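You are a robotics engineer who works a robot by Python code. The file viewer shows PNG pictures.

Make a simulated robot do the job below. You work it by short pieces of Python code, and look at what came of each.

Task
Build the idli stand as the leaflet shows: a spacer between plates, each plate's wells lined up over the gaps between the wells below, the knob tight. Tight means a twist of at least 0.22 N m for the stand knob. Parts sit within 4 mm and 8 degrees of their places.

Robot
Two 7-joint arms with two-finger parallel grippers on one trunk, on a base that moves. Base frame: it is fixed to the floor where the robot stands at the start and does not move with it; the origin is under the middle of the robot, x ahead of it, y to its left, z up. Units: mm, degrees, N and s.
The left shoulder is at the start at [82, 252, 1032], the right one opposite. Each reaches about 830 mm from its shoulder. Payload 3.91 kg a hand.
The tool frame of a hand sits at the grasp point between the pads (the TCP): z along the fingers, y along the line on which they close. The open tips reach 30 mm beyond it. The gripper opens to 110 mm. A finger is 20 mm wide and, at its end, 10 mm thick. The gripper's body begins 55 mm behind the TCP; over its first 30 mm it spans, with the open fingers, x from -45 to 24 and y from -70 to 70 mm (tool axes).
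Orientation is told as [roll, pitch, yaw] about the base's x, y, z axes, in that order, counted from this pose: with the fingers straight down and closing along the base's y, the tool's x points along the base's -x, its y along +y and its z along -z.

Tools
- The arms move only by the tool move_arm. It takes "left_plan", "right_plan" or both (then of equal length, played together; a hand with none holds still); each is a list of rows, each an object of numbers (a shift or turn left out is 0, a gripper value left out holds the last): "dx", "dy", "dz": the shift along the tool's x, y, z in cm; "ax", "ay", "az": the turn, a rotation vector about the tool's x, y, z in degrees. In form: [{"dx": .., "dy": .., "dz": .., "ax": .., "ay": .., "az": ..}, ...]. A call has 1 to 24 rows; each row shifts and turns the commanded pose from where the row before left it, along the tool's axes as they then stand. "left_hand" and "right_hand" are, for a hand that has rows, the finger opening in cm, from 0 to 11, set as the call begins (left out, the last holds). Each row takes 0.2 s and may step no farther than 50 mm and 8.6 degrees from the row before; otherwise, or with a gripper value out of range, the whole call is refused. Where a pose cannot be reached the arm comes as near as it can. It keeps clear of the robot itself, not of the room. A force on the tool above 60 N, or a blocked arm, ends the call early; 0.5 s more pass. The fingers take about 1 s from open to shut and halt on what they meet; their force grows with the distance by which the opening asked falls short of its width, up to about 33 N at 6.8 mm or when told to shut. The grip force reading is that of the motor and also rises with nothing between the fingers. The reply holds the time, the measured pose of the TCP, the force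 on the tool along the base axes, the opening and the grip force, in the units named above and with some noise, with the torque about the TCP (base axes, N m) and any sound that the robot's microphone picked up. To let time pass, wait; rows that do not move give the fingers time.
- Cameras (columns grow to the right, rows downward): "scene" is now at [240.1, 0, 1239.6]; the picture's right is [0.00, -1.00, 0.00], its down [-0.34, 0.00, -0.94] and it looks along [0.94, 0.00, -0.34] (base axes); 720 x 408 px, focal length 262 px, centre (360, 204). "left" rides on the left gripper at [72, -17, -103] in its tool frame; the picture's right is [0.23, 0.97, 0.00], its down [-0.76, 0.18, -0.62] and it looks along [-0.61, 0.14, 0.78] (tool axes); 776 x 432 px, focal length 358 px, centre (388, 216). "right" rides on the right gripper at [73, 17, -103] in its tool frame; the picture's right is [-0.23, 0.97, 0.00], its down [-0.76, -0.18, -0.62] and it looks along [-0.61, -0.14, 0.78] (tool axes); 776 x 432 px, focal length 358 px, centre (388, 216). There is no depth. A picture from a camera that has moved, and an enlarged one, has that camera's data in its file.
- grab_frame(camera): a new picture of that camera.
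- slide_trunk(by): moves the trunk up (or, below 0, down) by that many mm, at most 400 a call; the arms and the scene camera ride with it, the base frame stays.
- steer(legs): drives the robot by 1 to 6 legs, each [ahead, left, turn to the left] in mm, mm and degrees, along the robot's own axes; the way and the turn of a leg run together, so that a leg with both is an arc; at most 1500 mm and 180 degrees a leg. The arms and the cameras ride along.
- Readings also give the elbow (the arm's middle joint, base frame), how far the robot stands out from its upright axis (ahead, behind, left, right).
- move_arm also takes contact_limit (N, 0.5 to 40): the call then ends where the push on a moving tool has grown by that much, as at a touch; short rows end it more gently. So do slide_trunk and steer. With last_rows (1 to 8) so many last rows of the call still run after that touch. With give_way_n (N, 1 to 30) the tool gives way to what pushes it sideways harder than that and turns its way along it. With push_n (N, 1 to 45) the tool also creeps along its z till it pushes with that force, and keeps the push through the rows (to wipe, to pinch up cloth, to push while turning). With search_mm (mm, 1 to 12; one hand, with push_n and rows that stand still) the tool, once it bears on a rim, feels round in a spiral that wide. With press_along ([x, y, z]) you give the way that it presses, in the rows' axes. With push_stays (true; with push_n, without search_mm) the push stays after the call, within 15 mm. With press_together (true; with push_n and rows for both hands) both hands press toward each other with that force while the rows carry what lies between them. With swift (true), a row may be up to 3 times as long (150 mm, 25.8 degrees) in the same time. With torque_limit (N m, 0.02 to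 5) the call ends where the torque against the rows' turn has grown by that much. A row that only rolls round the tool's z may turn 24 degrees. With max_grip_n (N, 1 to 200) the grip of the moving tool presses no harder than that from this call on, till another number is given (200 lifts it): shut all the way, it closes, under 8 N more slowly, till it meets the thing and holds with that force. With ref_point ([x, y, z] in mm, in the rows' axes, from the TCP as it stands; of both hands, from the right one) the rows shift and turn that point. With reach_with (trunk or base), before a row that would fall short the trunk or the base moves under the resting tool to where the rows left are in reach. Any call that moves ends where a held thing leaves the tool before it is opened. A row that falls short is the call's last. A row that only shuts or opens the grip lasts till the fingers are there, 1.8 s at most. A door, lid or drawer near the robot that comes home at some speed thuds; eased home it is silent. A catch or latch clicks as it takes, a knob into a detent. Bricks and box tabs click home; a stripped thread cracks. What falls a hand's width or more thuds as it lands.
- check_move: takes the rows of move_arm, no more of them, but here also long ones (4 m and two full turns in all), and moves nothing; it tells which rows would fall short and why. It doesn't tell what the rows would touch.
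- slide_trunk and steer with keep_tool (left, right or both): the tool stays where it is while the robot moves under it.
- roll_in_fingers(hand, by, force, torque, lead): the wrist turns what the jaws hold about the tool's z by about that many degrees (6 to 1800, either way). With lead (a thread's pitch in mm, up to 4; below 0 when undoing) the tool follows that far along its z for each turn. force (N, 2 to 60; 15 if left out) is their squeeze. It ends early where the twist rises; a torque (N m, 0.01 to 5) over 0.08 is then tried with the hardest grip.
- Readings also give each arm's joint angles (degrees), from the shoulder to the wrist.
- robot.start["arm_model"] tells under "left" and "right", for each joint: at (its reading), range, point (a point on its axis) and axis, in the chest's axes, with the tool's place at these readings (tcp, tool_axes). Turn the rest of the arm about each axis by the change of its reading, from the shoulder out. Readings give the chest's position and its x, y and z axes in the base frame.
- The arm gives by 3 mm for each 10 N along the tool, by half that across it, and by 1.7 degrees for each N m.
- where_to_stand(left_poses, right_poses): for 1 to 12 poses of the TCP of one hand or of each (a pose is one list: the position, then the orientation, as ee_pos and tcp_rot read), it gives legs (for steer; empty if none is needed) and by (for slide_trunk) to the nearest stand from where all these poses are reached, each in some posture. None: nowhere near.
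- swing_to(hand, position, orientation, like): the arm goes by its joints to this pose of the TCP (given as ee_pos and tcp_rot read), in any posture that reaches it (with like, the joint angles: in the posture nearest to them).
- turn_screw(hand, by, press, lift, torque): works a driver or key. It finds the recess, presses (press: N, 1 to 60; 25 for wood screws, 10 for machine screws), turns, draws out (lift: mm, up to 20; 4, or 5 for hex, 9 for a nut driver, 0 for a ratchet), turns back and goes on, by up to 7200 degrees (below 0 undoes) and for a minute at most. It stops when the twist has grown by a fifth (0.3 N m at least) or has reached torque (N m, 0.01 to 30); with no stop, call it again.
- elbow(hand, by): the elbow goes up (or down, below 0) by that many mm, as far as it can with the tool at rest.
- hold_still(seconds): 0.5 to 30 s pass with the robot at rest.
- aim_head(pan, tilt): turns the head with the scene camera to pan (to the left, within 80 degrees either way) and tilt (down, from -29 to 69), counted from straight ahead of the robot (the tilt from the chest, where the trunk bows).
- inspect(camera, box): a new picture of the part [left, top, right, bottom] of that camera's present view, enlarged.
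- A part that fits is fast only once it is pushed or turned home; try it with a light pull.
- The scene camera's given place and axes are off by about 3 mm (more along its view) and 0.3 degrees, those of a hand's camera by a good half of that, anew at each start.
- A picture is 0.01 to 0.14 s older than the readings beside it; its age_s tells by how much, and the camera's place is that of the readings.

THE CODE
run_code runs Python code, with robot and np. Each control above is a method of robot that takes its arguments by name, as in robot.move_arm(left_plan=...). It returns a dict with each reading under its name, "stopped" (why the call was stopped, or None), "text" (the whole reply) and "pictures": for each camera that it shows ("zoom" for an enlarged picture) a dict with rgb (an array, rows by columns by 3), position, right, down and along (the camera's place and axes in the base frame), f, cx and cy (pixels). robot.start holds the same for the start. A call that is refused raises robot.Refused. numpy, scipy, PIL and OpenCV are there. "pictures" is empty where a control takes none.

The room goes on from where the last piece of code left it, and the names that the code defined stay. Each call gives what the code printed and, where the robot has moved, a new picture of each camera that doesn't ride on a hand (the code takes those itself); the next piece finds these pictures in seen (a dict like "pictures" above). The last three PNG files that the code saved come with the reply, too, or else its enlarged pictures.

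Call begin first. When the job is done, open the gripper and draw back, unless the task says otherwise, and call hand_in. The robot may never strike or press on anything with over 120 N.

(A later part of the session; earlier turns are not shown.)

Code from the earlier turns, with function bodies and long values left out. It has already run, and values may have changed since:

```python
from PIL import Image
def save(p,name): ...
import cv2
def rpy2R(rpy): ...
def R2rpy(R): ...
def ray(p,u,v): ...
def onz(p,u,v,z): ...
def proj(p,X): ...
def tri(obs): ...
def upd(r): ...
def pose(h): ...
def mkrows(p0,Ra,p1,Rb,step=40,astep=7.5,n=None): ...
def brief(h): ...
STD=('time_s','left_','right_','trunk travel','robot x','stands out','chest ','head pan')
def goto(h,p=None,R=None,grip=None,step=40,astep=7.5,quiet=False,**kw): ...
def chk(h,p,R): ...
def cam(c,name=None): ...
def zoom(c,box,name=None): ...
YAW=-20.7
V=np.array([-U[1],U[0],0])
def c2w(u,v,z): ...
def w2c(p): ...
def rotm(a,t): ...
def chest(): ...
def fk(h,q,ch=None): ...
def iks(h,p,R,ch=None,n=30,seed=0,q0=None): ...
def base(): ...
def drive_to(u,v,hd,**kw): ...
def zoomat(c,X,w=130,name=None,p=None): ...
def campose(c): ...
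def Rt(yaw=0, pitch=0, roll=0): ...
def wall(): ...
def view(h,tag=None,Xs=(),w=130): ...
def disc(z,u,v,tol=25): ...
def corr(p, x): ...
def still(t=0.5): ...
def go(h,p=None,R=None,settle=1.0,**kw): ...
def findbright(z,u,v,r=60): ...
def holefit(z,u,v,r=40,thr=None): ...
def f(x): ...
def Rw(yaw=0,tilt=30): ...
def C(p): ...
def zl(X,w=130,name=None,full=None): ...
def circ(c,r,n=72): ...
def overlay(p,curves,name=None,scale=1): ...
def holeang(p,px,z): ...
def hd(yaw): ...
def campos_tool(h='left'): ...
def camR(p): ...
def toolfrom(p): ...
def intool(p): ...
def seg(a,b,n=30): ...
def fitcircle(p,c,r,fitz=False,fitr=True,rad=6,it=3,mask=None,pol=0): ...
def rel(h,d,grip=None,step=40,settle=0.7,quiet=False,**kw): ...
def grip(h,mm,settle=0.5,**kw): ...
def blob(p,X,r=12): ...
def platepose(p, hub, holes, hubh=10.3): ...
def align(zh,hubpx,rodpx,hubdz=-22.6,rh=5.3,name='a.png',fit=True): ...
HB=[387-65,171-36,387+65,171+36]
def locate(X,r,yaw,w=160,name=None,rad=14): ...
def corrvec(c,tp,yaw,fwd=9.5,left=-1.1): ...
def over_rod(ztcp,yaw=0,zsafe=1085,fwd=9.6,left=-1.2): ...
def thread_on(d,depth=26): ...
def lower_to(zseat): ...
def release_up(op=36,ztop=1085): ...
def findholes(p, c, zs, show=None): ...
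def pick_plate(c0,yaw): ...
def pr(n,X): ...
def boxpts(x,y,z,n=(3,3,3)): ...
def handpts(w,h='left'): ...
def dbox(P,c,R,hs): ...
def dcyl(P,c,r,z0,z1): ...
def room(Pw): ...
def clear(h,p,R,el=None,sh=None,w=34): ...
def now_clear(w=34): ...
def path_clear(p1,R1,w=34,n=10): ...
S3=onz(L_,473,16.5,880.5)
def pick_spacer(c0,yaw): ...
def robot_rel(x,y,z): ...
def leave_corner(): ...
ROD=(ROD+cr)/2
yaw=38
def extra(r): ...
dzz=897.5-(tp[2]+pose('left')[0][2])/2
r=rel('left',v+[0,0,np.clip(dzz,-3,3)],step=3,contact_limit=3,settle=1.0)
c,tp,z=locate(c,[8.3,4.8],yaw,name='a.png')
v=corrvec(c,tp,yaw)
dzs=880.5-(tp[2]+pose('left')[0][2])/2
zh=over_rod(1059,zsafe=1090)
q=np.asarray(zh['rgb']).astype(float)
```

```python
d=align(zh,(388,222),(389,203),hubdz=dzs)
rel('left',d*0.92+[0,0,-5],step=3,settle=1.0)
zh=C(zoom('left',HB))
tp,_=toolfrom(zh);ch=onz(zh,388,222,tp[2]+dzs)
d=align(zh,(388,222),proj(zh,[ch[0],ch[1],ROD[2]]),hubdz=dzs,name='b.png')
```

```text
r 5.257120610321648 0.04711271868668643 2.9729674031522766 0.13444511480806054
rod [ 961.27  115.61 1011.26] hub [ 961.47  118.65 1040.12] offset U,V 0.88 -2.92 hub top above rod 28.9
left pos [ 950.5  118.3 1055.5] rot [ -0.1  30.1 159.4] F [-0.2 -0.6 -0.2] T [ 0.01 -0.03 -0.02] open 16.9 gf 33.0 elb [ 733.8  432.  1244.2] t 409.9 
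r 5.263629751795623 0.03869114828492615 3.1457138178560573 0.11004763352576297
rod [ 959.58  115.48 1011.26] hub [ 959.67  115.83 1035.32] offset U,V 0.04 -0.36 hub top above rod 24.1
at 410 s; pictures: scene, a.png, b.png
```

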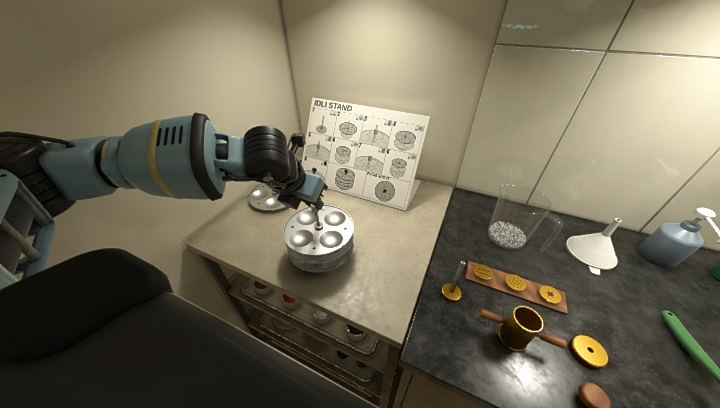

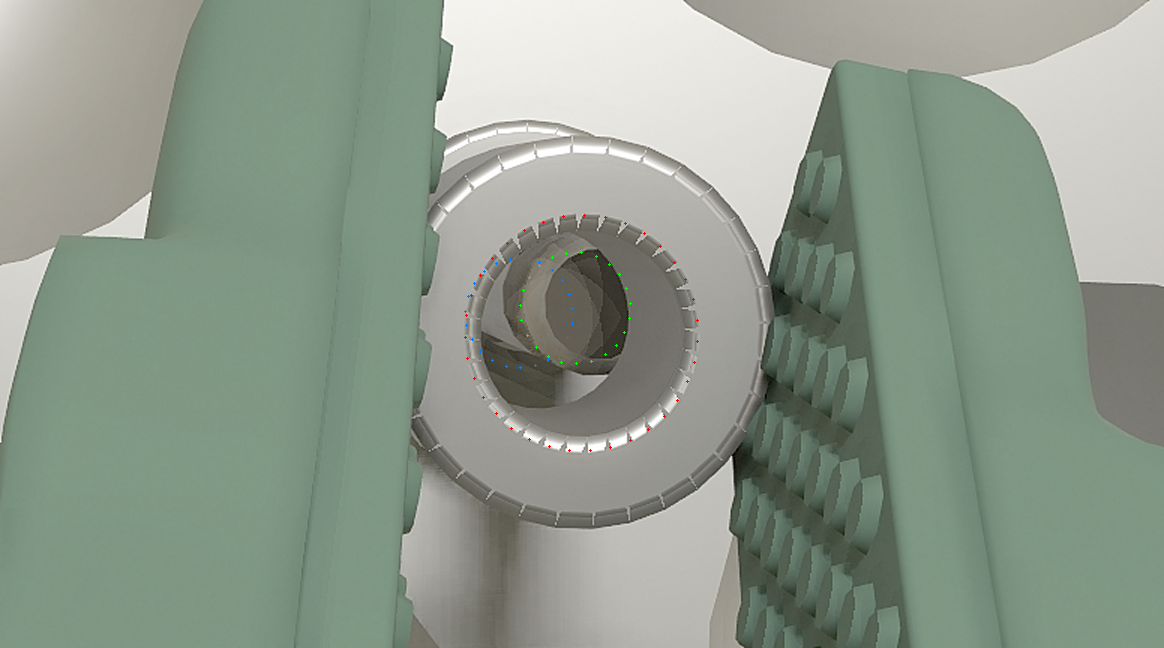

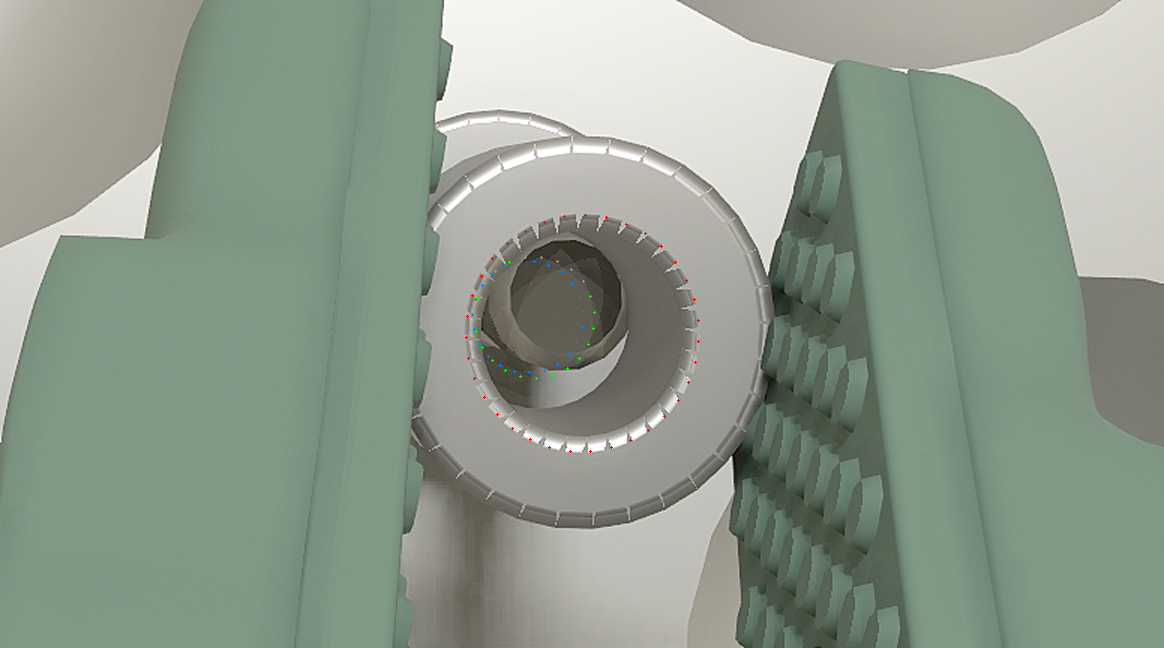

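```python
d=align(zh,(388,222),(377,198),hubdz=dzs,name='a.png')
rel('left',d*0.9,step=2,settle=1.0)
zh=C(zoom('left',HB))
tp,_=toolfrom(zh);ch=onz(zh,388,222,tp[2]+dzs)
d=align(zh,(388,222),proj(zh,[ch[0],ch[1],ROD[2]]),hubdz=dzs,name='b.png')
```

```text
r 5.263629751795623 0.03869114828492615 2.9319773333766808 0.017351963593617015
rod [ 960.38  113.69 1011.26] hub [ 959.67  115.83 1035.32] offset U,V 1.42 -1.76 hub top above rod 24.1
left pos [ 952.3  116.2 1054.6] rot [ -0.1  30.1 159.4] F [ 0.6 -0.1  0.8] T [0.01 0.   0.03] open 16.9 gf 32.7 elb [ 734.2  427.5 1238.3] t 411.6 
r 5.263561507455274 0.03705186928271065 2.93783485827406 0.01692420682108775
rod [ 960.28  113.41 1011.26] hub [ 960.68  113.93 1035.44] offset U,V -0.2 -0.62 hub top above rod 24.2
at 412 s; pictures: scene, a.png, b.png
```

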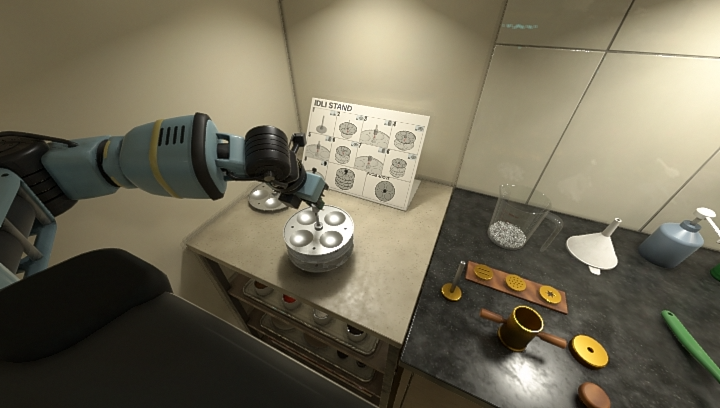

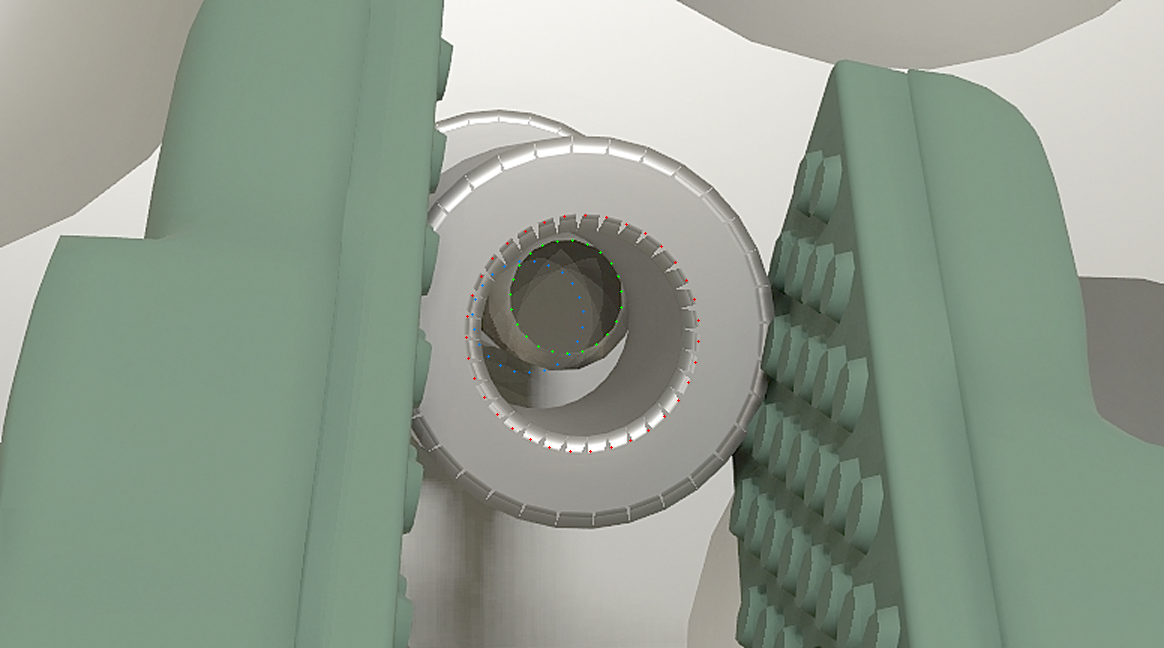

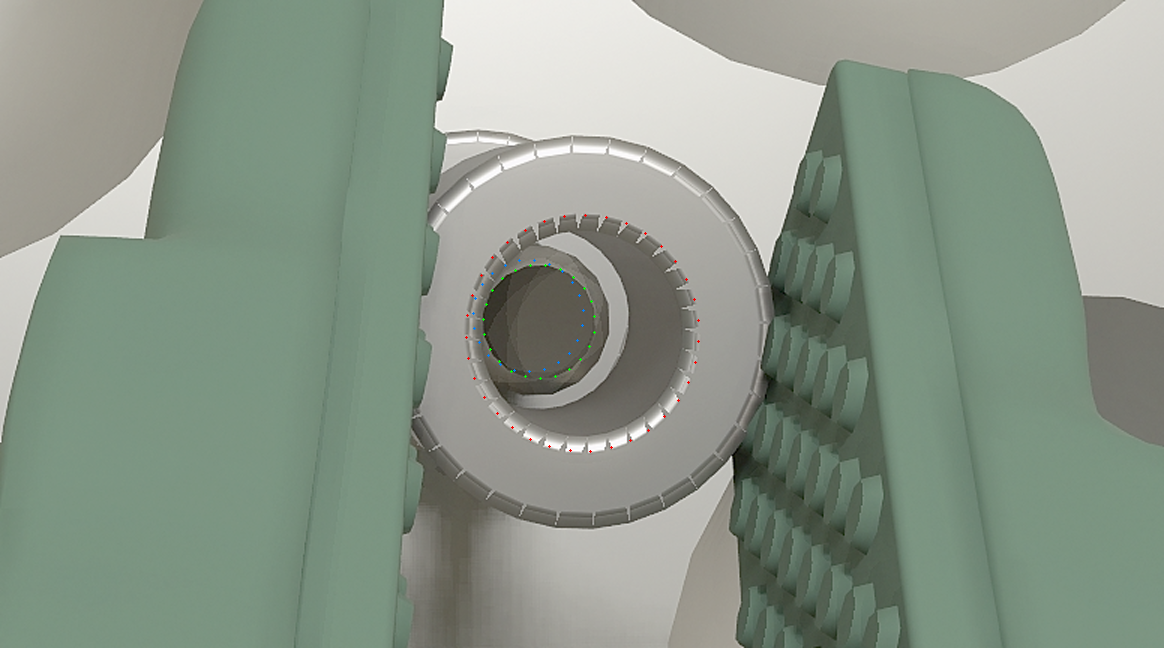

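```python
r=rel('left',d*0.4+[0,0,-2],step=2,contact_limit=4,settle=0.5,quiet=True)
r=rel('left',[0,0,-24],step=2,contact_limit=4)
if pose('left')[0][2]<1042:
    ok=lower_to(1004);print(ok)
cam('left','a.png');zoom('scene',[260,180,400,290],'c.png')
```

```text
left pos [ 949.9  115.3 1028. ] rot [ -0.2  30.3 159.3] F [ 2.5 -0.2  1.1] T [ 0.02 -0.12  0.04] open 16.9 gf 32.9 elb [ 732.1  427.8 1234.8] t 416.4 
left pos [ 950.   115.3 1027.8] rot [ -0.1  30.1 159.4] F [-0.4 -0.3 -0.3] T [-0.03 -0.04 -0.04] open 16.9 gf 32.8 elb [ 736.7  428.2 1235.6] t 417.5 
left pos [ 952.4  115.2 1011.4] rot [ -0.1  30.1 159.3] F [-0.8  0.1 -0.9] T [-0.01 -0.02  0.  ] open 16.9 gf 33.5 elb [ 739.   428.  1229.4] t 419.4 
  >> stopped in row 11 (left hand): the force on the tool changed by as much as was asked; the commanded pose now lies on the row's line, as far along as the tool got
  at stop: pos [950.0, 116.2, 1006.1] F [0.1, -0.7, 1.5]
left pos [ 952.5  117.  1004.6] rot [ -0.1  30.1 159.4] F [ 0.1  0.  -0.5] T [-0.04 -0.01 -0.02] open 16.9 gf 33.0 elb [ 736.5  424.4 1226.2] t 423.1 STOP:stopped in row 11 (left hand): the force on the tool changed by as much as was asked; the commanded pose now lies on the row's line, as far along as the tool got
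True
at 423 s; pictures: scene, a.png, c.png
```

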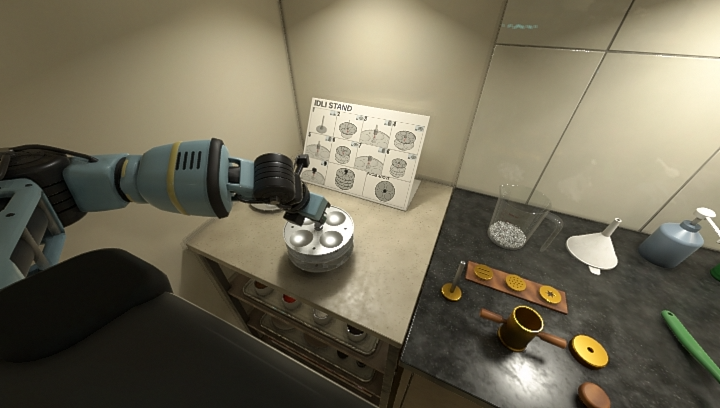

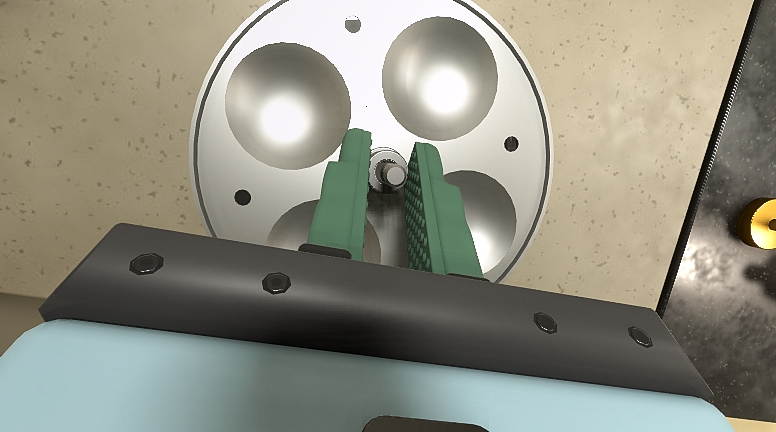

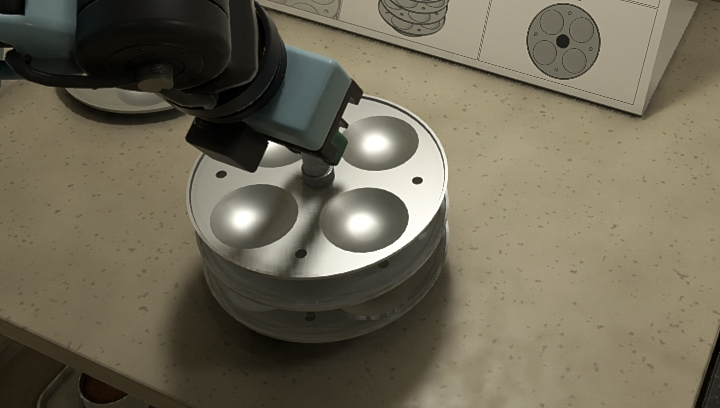

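```python
release_up(36,1090)
full=C(cam('left'))
cr,tp,z=locate(ROD,[2.95],0,w=130);ROD=(ROD+cr)/2
print('plate3 angle',findholes(full,cr,954))
go('left',c2w(200,360,1110),Rw(10,30),step=30,settle=0);wall()
drive_to(-315,-55,base()[2],contact_limit=15)
Dc=np.array([1196.5,321,882.3]);yaw=20
tgt=Dc-9.5*hd(yaw);tgt[2]=904.5
path_clear(np.r_[tgt[:2],1060],Rw(yaw,30))
go('left',np.r_[tgt[:2],1060],Rw(yaw,30),step=25);wall();now_clear()
LK1=C(cam('left','a.png'))
KN=c2w(455,574,895)
ZK1=zl(KN,200,'b.png')
ZKs=zoomat('scene',KN,120,'c.png')
```

```text
left pos [ 952.5  117.  1004.6] rot [ -0.1  30.1 159.3] F [-0.5  0.4 -0.2] T [-0.03 -0.01  0.01] open 35.8 gf 0.0 elb [ 737.1  423.6 1228.1] t 424.2 
left pos [ 950.   115.2 1090.7] rot [ -0.1  30.1 159.3] F [-0.1 -1.1 -0.1] T [0.02 0.02 0.02] open 35.8 gf 0.0 elb [ 735.3  429.5 1250.8] t 427.3 
centre [ 960.28  113.84 1011.26] r 2.96 err 0.02 fwd 10.4 left -0.52 dz -79.0
plate3 angle 22.5
left pos [1051.6  166.  1107.8] rot [  0.   29.6 169.1] F [0.5 0.2 0.6] T [0.01 0.   0.01] open 35.8 gf 0.1 elb [ 750.5  411.  1255.6] t 428.6 
  elbow cart [-166.  483. 1256.] q [ 108.   64.  -92.   96. -108.   71.   45.] out [592.0, 280.0, 604.0, 581.0] leftmost v 550
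[[45.24477944537187, -0.732697117249554, 0]]
None [419.4 -38.4 -20.4] [-317.    -53.93    0.  ] [591.0, 280.0, 604.0, 581.0]
  path min 34.8 body-leftwall
left pos [1185.4  319.6 1058.9] rot [ -0.4  30.2 178.9] F [-0.5 -0.5 -0.1] T [-0.02  0.02 -0.01] open 35.8 gf 0.0 elb [ 787.9  396.8 1231.2] t 433.5 
  elbow cart [-126.  483. 1231.] q [ 101.   64.  -91.   63. -101.   59.   22.] out [621.0, 280.0, 657.0, 581.0] leftmost v 603
  clear [(37.1, 'body-leftwall'), (61.8, 'fing-leftwall'), (75.6, 'wrist-leftwall'), (76.8, 'fore-leftwall')] q [ 101.   64.  -91.   63. -101.   59.   22.]
at 433 s; pictures: scene, a.png, b.png, c.png
```

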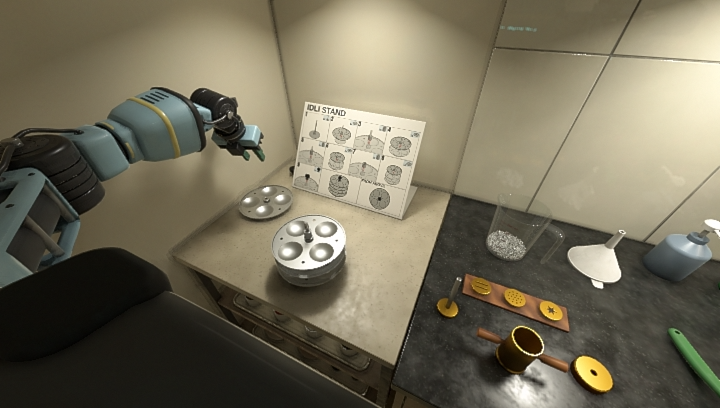

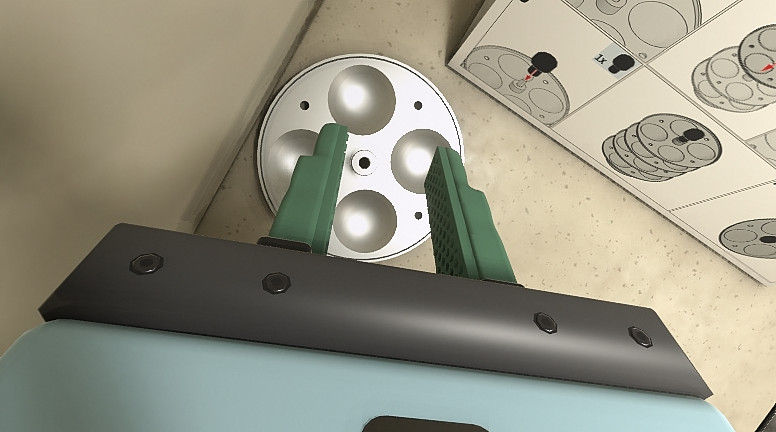

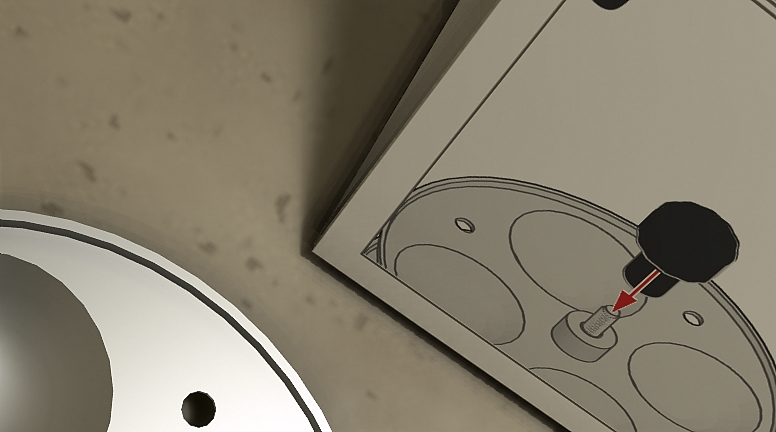

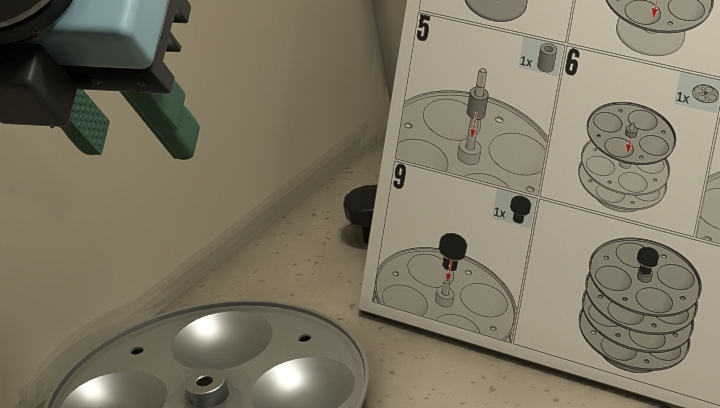

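```python
pr('leaf BL',onz(ZK1,313,254,862));pr('left edge',onz(LK1,320,3,860.5));pr('left edge',onz(LK1,197,228,860.5))
go('left',tgt+[0,0,70],Rw(yaw,30),step=15,contact_limit=6);now_clear()
full=pick_plate(Dc,yaw);now_clear()
```

```text
leaf BL [1291.3  265.7  862. ] cart [391.1 538.7 862. ]
left edge [1316.4  381.4  860.5] cart [373.7 655.8 860.5]
left edge [1112.2  456.1  860.5] cart [156.3 653.6 860.5]
left pos [1185.8  323.   975.4] rot [  0.2  29.8 179.7] F [0.  1.1 0.4] T [0.01 0.   0.03] open 35.8 gf 0.0 elb [ 793.7  381.8 1203. ] t 438.2 
  clear [(33.4, 'body-leftwall'), (58.5, 'fing-leftwall'), (71.3, 'wrist-leftwall'), (73.9, 'fore-leftwall')] q [ 91.  61. -91.  57. -99.  49.  21.]
centre [1196.61  323.54  882.3 ] r 10.91 err 0.03 fwd 8.41 left -0.92 dz -92.9
left pos [1186.7  321.1  917.7] rot [  0.2  29.8 179.7] F [ 0.1  0.2 -0.6] T [-0.05  0.02 -0.01] open 35.8 gf 0.1 elb [ 802.3  366.8 1177.7] t 442.0 
centre [1196.07  323.36  882.3 ] r 10.89 err 0.03 fwd 9.77 left 1.0 dz -35.0
  >> stopped in row 9 (left hand): the force on the tool changed by as much as was asked; the commanded pose now lies on the row's line, as far along as the tool got
  at stop: pos [1187.8, 323.7, 904.5] F [-0.3, -0.6, -0.7]
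left pos [1187.9  323.6  904.5] rot [  0.2  29.8 179.7] F [-0.6  0.3 -1.2] T [0.   0.03 0.01] open 35.8 gf 0.0 elb [ 804.   364.  1171.7] t 445.9 STOP:stopped in row 9 (left hand): the force on the tool changed by as much as was asked; the commanded pose now lies on the row's line, as far along as the tool got
centre [1195.8   324.62  882.3 ] r 10.77 err 0.02 fwd 7.62 left -1.29 dz -20.6
left pos [1187.9  323.5  904.6] rot [  0.3  29.9 179.7] F [1.2 0.4 0.6] T [ 0.   -0.04  0.02] open 20.9 gf 32.8 elb [ 803.1  363.2 1172.4] t 447.3 
left pos [1187.7  324.5  924.6] rot [  0.2  29.8 179.7] F [-0.6  1.2 -0.8] T [ 0.02  0.01 -0.02] open 20.9 gf 33.0 elb [ 803.   370.6 1179.5] t 449.4 
  clear [(31.3, 'body-leftwall'), (56.4, 'fing-leftwall'), (69.2, 'wrist-leftwall'), (72.4, 'neck-leftwall')] q [ 85.  58. -90.  52. -98.  44.  20.]
at 449 s; pictures: scene, a.png, b.png
```

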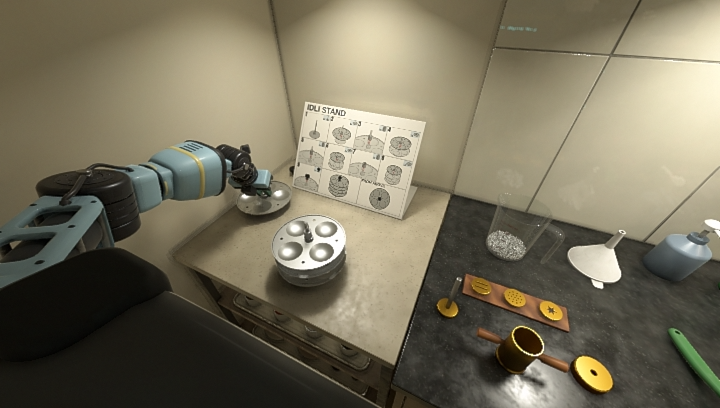

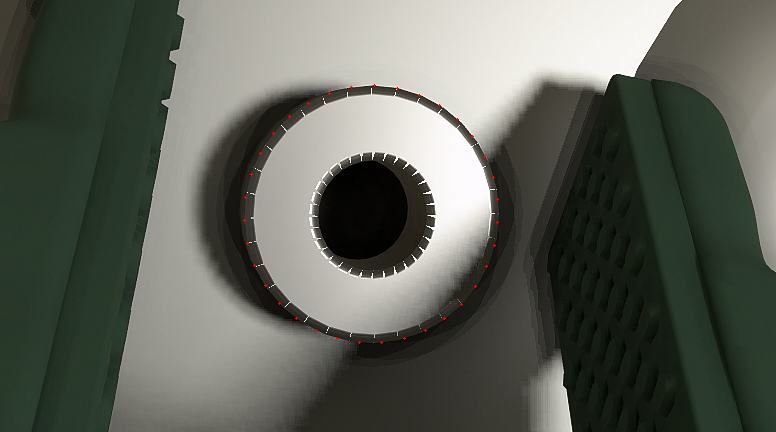

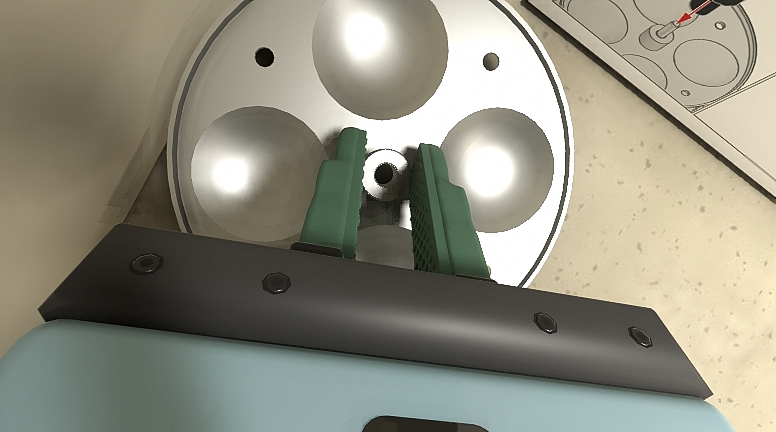

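```python
hub,n,ang=platepose(full,(385,174.5),[(265,57.5),(491.3,62)])
tp,tR=toolfrom(full);yaw_now=(R2rpy(tR)[2]-180-YAW+180)%360-180;print(findholes(full,hub,hub[2]-10.3),yaw_now)
yq=((22.4-45-ang+yaw_now)+45)%90-45;print('place yaw',yq)
rel('left',-25*V+[0,0,25],step=12,settle=0)
zh=over_rod(1054,yaw=yq,zsafe=1082,fwd=7.7);wall()
q=np.asarray(zh['rgb']).astype(float);Image.fromarray((255*(q/255)**0.55).astype(np.uint8)).save('b.png')
full=C(cam('left','a.png'))
```

```text
hub-tool [  7.72  -0.37 -22.19] normal leans U,V deg [0.55 2.07] ang -12.8 res 0.0
-13.0 20.43293451156603
place yaw 10.61906360021576
left pos [1177.7  299.9  948.2] rot [  0.2  29.8 179.7] F [ 0.2  0.9 -1.1] T [0.04 0.03 0.05] open 20.9 gf 33.2 elb [ 796.4  383.1 1194.7] t 450.4 
left pos [ 954.8  115.4 1083.7] rot [  0.1  30.2 170. ] F [-0.1 -0.6 -1. ] T [-0.01  0.05  0.01] open 20.7 gf 32.9 elb [ 760.7  427.5 1244. ] t 455.1 
left pos [ 951.3  118.8 1053.9] rot [  0.1  30.2 170. ] F [-0.2  0.4 -1.1] T [-0.01  0.    0.01] open 20.7 gf 32.4 elb [ 761.6  428.7 1232. ] t 457.3 
  elbow cart [-162.  504. 1232.] q [  99.   71.  -91.  128. -122.   76.   71.] out [469.0, 280.0, 624.0, 581.0] leftmost v 570
at 457 s; pictures: scene, b.png, a.png
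```

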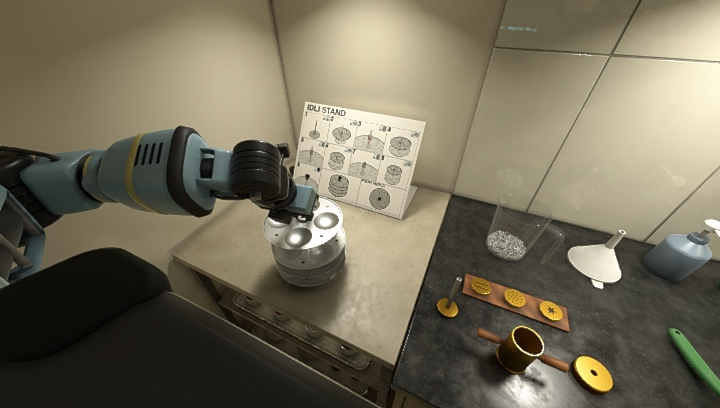

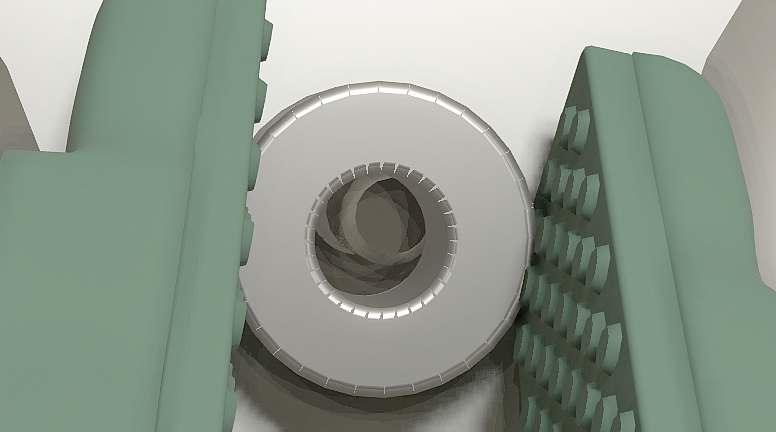

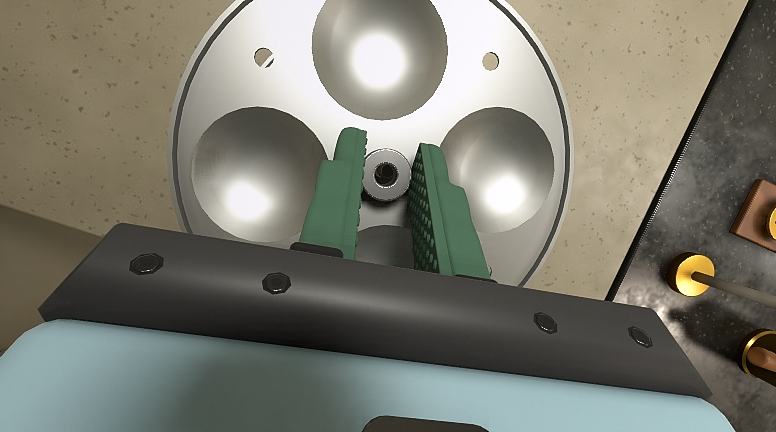

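```python
def bore(zh,name,hubpx,hubdz):
    g=cv2.cvtColor(np.asarray(zh['rgb']).astype(np.uint8),cv2.COLOR_RGB2GRAY)[130:330,285:485].astype(np.float32)
    g=cv2.GaussianBlur(g,(0,0),0.8);lo,hi=np.percentile(g[60:150,45:140],[1,97]);g=np.clip((g-lo)/(hi-lo),0,1)*255
    im=cv2.cvtColor(cv2.resize(g.astype(np.uint8),None,fx=4,fy=4,interpolation=cv2.INTER_CUBIC),cv2.COLOR_GRAY2RGB)
    tp,_=toolfrom(zh);ch=onz(zh,*hubpx,tp[2]+hubdz)
    for u,v in proj(zh,circ([ch[0],ch[1],ROD[2]],2.94,37)): cv2.circle(im,(int((u-285)*4),int((v-130)*4)),2,(255,0,0),-1)
    Image.fromarray(im).save(name);print('wanted px',proj(zh,[ch[0],ch[1],ROD[2]]))
d=align(zh,(381.5,240),(393,216),hubdz=-22.2)
rel('left',d*0.92+[0,0,-3],step=3,settle=1.0)
zh=C(zoom('left',HB));bore(zh,'b.png',(381.5,240),-22.2)
```

```text
r 5.342104386760984 0.03833615104632848 2.8494647094874943 0.0778987059884444
rod [ 960.29  113.72 1011.26] hub [ 959.27  116.73 1030.51] offset U,V 2.02 -2.45 hub top above rod 19.3
left pos [ 951.4  113.1 1051.1] rot [  0.1  30.2 170. ] F [ 0.2 -0.3 -1.8] T [-0.02  0.02 -0.02] open 20.7 gf 32.3 elb [ 764.   423.6 1230.4] t 458.9 
wanted px [355.8  230.21]
at 459 s; pictures: scene, a.png, b.png
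```

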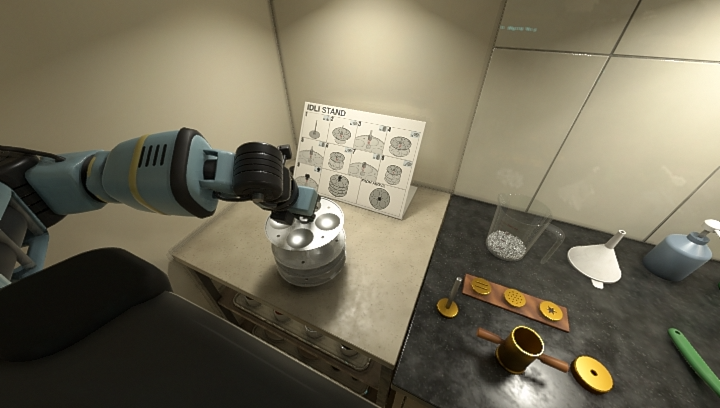

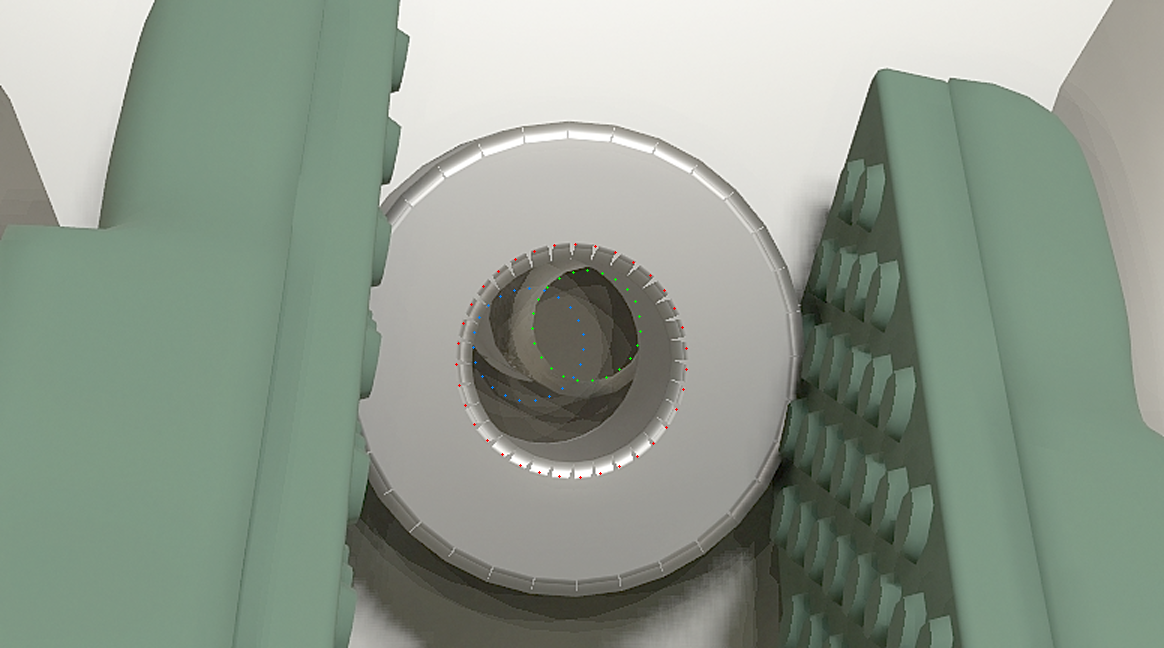

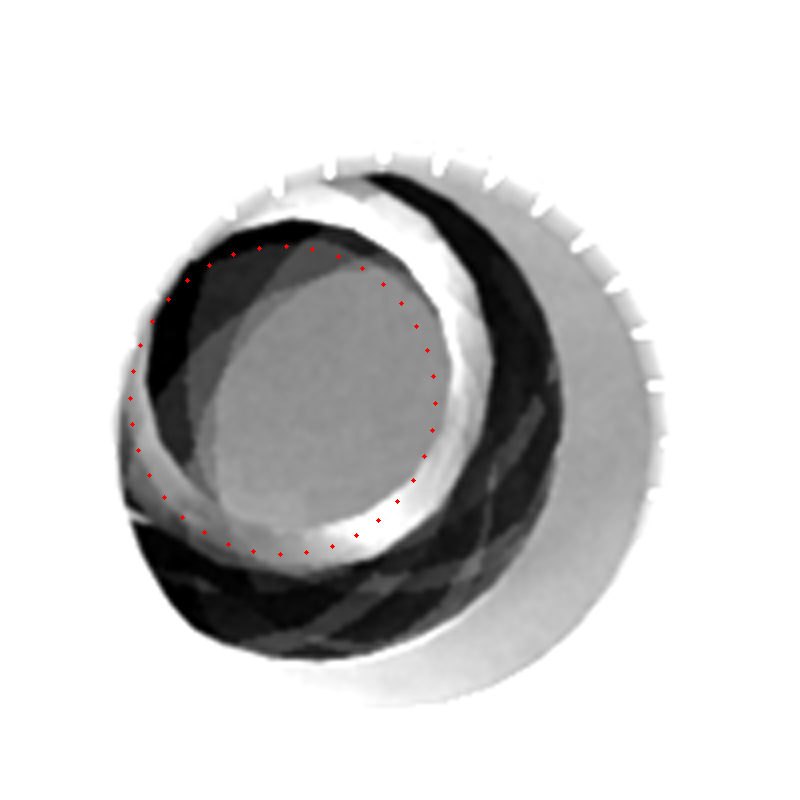

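```python
d=align(zh,(381.5,240),(359.8,223.5),hubdz=-22.2,fit=False,name='b.png')
r=rel('left',d*0.8+[0,0,-2],step=2,contact_limit=4,settle=0.5,quiet=True)
r=rel('left',[0,0,-20],step=2,contact_limit=3.5)
if pose('left')[0][2]<1038:
    ok=lower_to(1019);print(ok)
cam('left','a.png');zoom('scene',[240,180,380,300],'c.png');zoom('left',HB,'b.png')
```

```text
rod [ 960.94  114.01 1011.26] hub [ 960.43  114.31 1027.92] offset U,V 0.58 -0.1 hub top above rod 16.7
  >> stopped in row 10 (left hand): the force on the tool changed by as much as was asked; the commanded pose now lies on the row's line, as far along as the tool got
  at stop: pos [953.4, 114.6, 1029.9] F [-0.8, 0.3, 0.1]
left pos [ 953.4  114.6 1029.9] rot [  0.1  30.2 170. ] F [-0.6 -0.1 -0.5] T [ 0.02 -0.01 -0.03] open 20.7 gf 33.2 elb [ 760.6  425.2 1227.9] t 463.7 STOP:stopped in row 10 (left hand): the force on the tool changed by as much as was asked; the commanded pose now lies on the row's line, as far along as the tool got
  >> stopped in row 16 (left hand): the force on the tool changed by as much as was asked; the commanded pose now lies on the row's line, as far along as the tool got
  at stop: pos [952.3, 113.7, 1020.4] F [0.7, -0.4, -0.6]
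left pos [ 952.3  113.7 1020.4] rot [  0.   30.2 169.9] F [0.3 0.2 0.6] T [-0.02  0.02  0.02] open 20.7 gf 32.6 elb [ 762.6  421.4 1217.7] t 468.4 STOP:stopped in row 16 (left hand): the force on the tool changed by as much as was asked; the commanded pose now lies on the row's line, as far along as the tool got
True
at 468 s; pictures: scene, a.png, c.png, b.png
```

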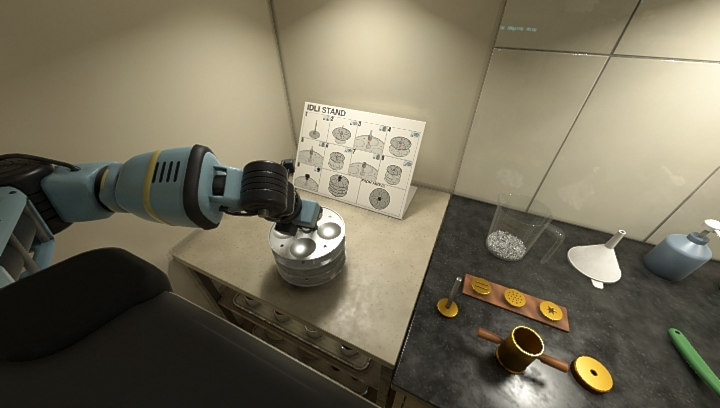

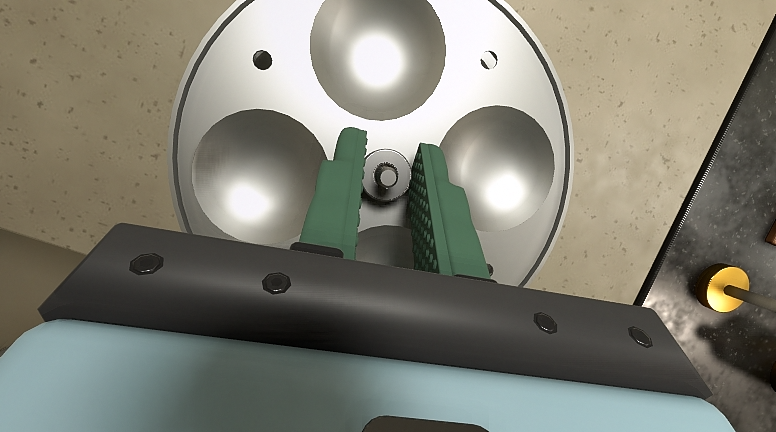

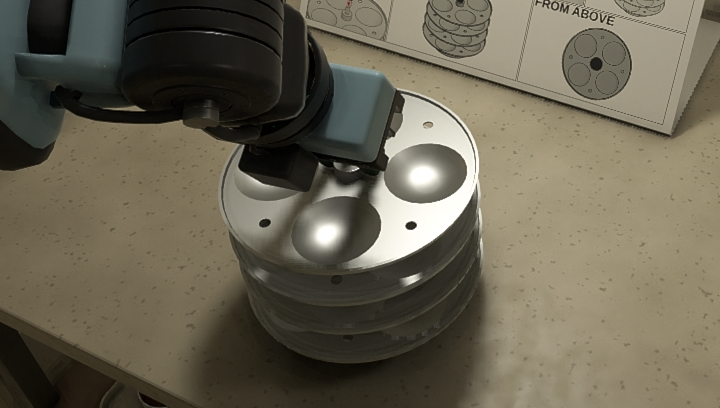

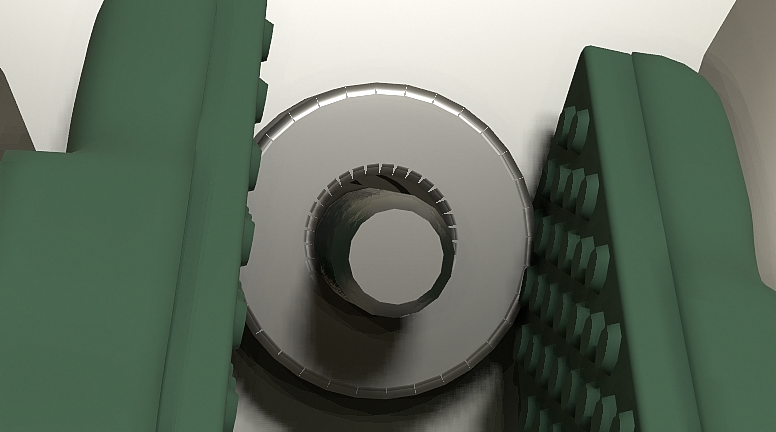

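```python
release_up(40,1100)
full=C(cam('left'))
cr,tp,z=locate(ROD,[2.95],10,w=130,name='b.png');ROD=(ROD+cr)/2
print('plate4 angle',findholes(full,cr,986.5,'a.png'))
go('left',c2w(250,480,1110),Rw(5,45),step=25);wall();now_clear()
zoom('scene',[250,195,370,305],'c.png')
```

```text
left pos [ 952.5  113.7 1020.6] rot [  0.2  29.7 169.9] F [0.1 0.  0.8] T [-0.04 -0.01 -0.01] open 39.9 gf 0.0 elb [ 767.1  425.1 1221.4] t 469.4 
left pos [ 953.1  114.3 1100.3] rot [  0.1  29.7 169.9] F [-0.4  0.8 -0.2] T [ 0.   -0.01  0.02] open 39.9 gf 0.0 elb [ 766.4  422.3 1244.5] t 472.9 
centre [ 960.45  112.71 1011.26] r 2.95 err 0.02 fwd 6.82 left -0.28 dz -88.1
plate4 angle -21.75
left pos [1137.8  260.6 1110.4] rot [ -0.3  45.2 164.1] F [-0.7  0.3 -0.3] T [ 0.01 -0.01  0.03] open 39.9 gf 0.0 elb [ 740.6  446.4 1235.5] t 476.3 
  elbow cart [-188.  513. 1236.] q [  95.   76.  -82.   90. -109.   50.   25.] out [598.0, 280.0, 627.0, 580.0] leftmost v 573
  clear [(58.9, 'elb-leftwall'), (78.9, 'fore-leftwall'), (104.7, 'body-leftwall'), (125.0, 'body-stack')] q [  95.   76.  -82.   90. -109.   50.   25.]
at 476 s; pictures: scene, b.png, a.png, c.png
```

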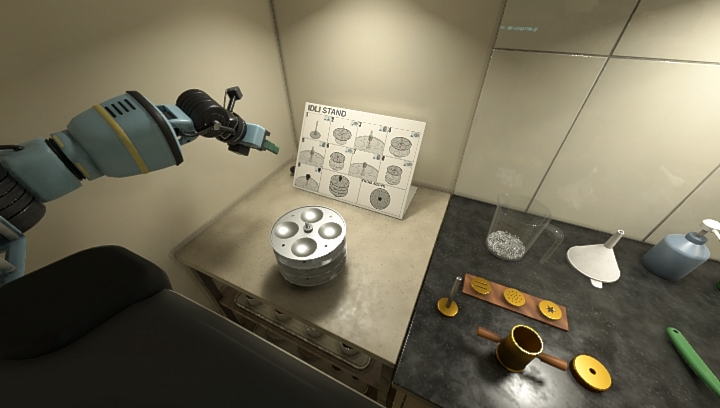

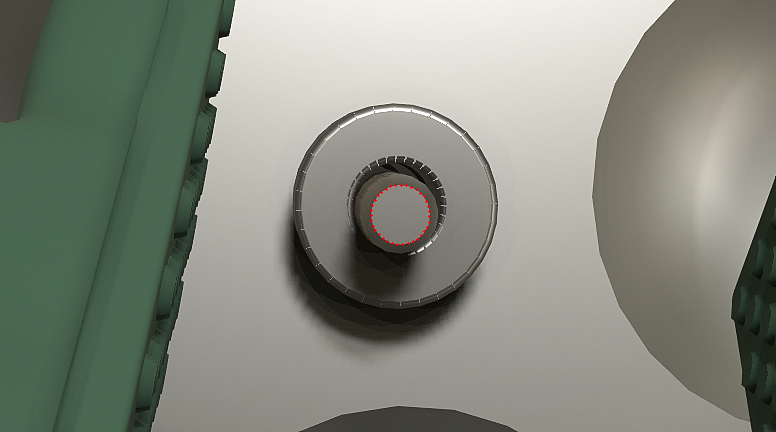

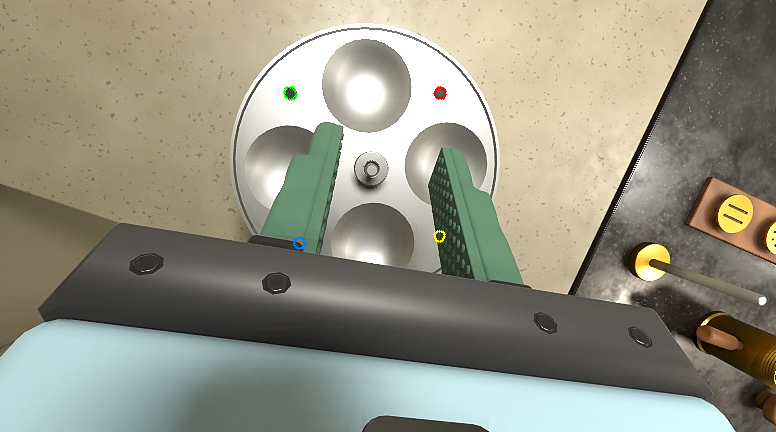

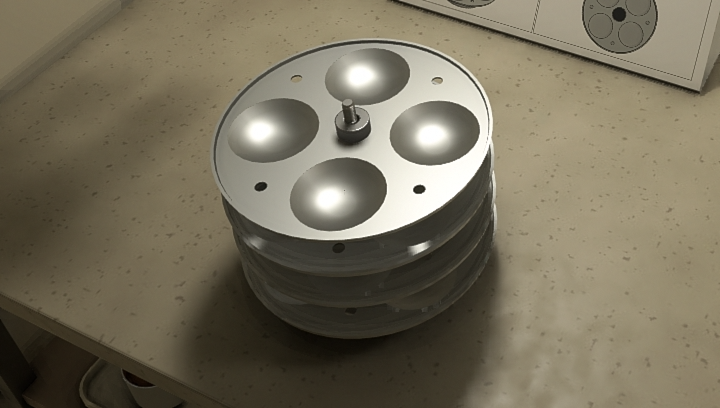

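```python
p1=c2w(300,560,1060);path_clear(p1,Rw(0,50))
go('left',p1,Rw(0,50),step=20,contact_limit=8);wall();now_clear()
LK1=C(cam('left','a.png'));ZK1=zl(KN,200,'b.png')
p1=c2w(290,560,950);path_clear(p1,Rw(0,65));chk('left',p1,Rw(0,65))
```

```text
path min 22.0 body-leftwall
left pos [1216.9  316.2 1059.6] rot [  0.1  49.8 159. ] F [ 0.   0.  -0.4] T [-0.01  0.   -0.01] open 39.9 gf 0.0 elb [ 774.8  408.9 1210.3] t 482.1 
  elbow cart [-143.  490. 1210.] q [ 90.  67. -83.  60. -82.  35. -13.] out [649.0, 280.0, 671.0, 581.0] leftmost v 617
  clear [(21.7, 'body-leftwall'), (33.2, 'wrist-leftwall'), (37.7, 'fore-leftwall'), (49.2, 'neck-leftwall')] q [ 90.  67. -83.  60. -82.  35. -13.]
  path min 21.7 body-leftwall
every row is in reach
at 482 s; pictures: scene, a.png, b.png
```

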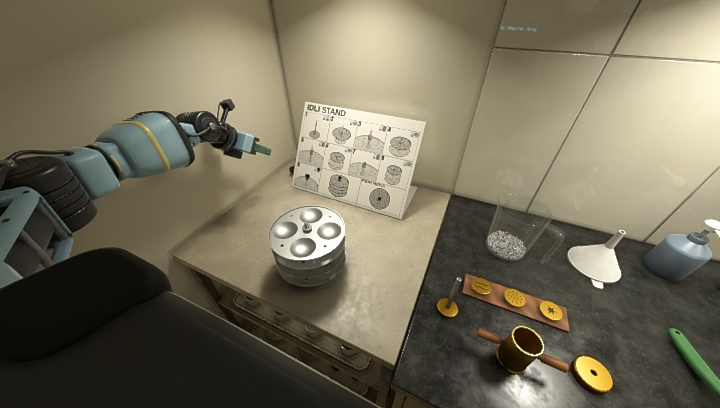

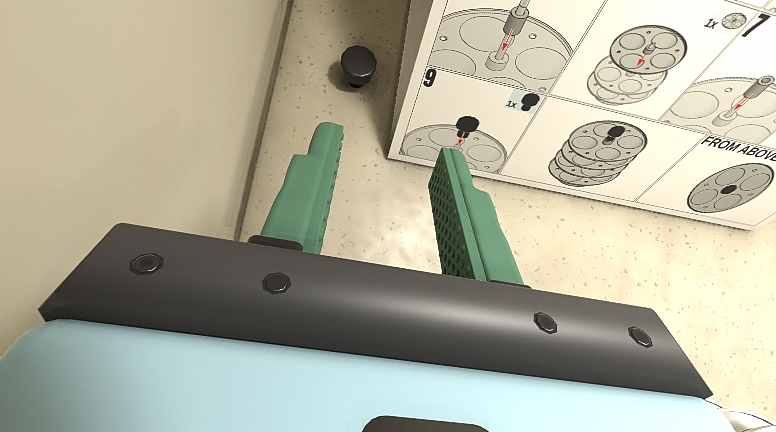

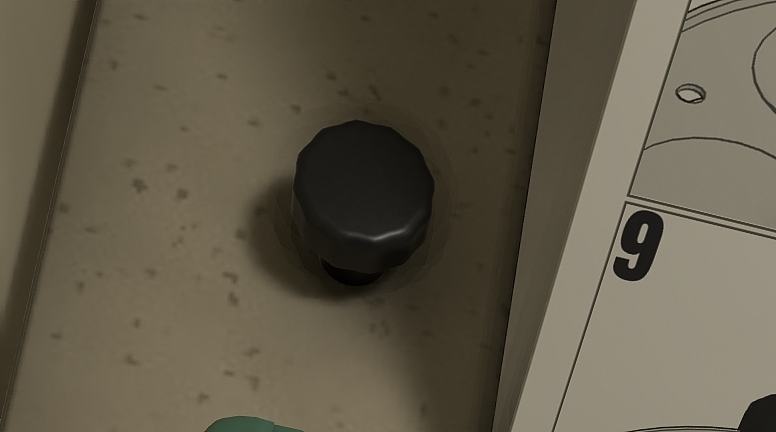

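```python
p1=c2w(300,555,975)
go('left',p1,Rw(0,70),step=12,astep=4,contact_limit=6);wall();now_clear()
LK2=C(cam('left','a.png'));ZK2=zl(KN-[0,0,12],200,'b.png')
```

```text
left pos [1209.   313.9  975.3] rot [  0.3  70.2 160. ] F [-0.2 -0.3  0.2] T [0.   0.   0.03] open 39.9 gf 0.0 elb [ 744.1  408.5 1124.2] t 487.0 
  elbow cart [-171.  479. 1124.] q [ 52.  63. -49.  60. -53.  10. -55.] out [647.0, 280.0, 673.0, 581.0] leftmost v 619
  clear [(27.5, 'body-leftwall'), (40.5, 'wrist-leftwall'), (45.2, 'fore-leftwall'), (56.0, 'neck-leftwall')] q [ 52.  63. -49.  60. -53.  10. -55.]
at 487 s; pictures: scene, a.png, b.png
```

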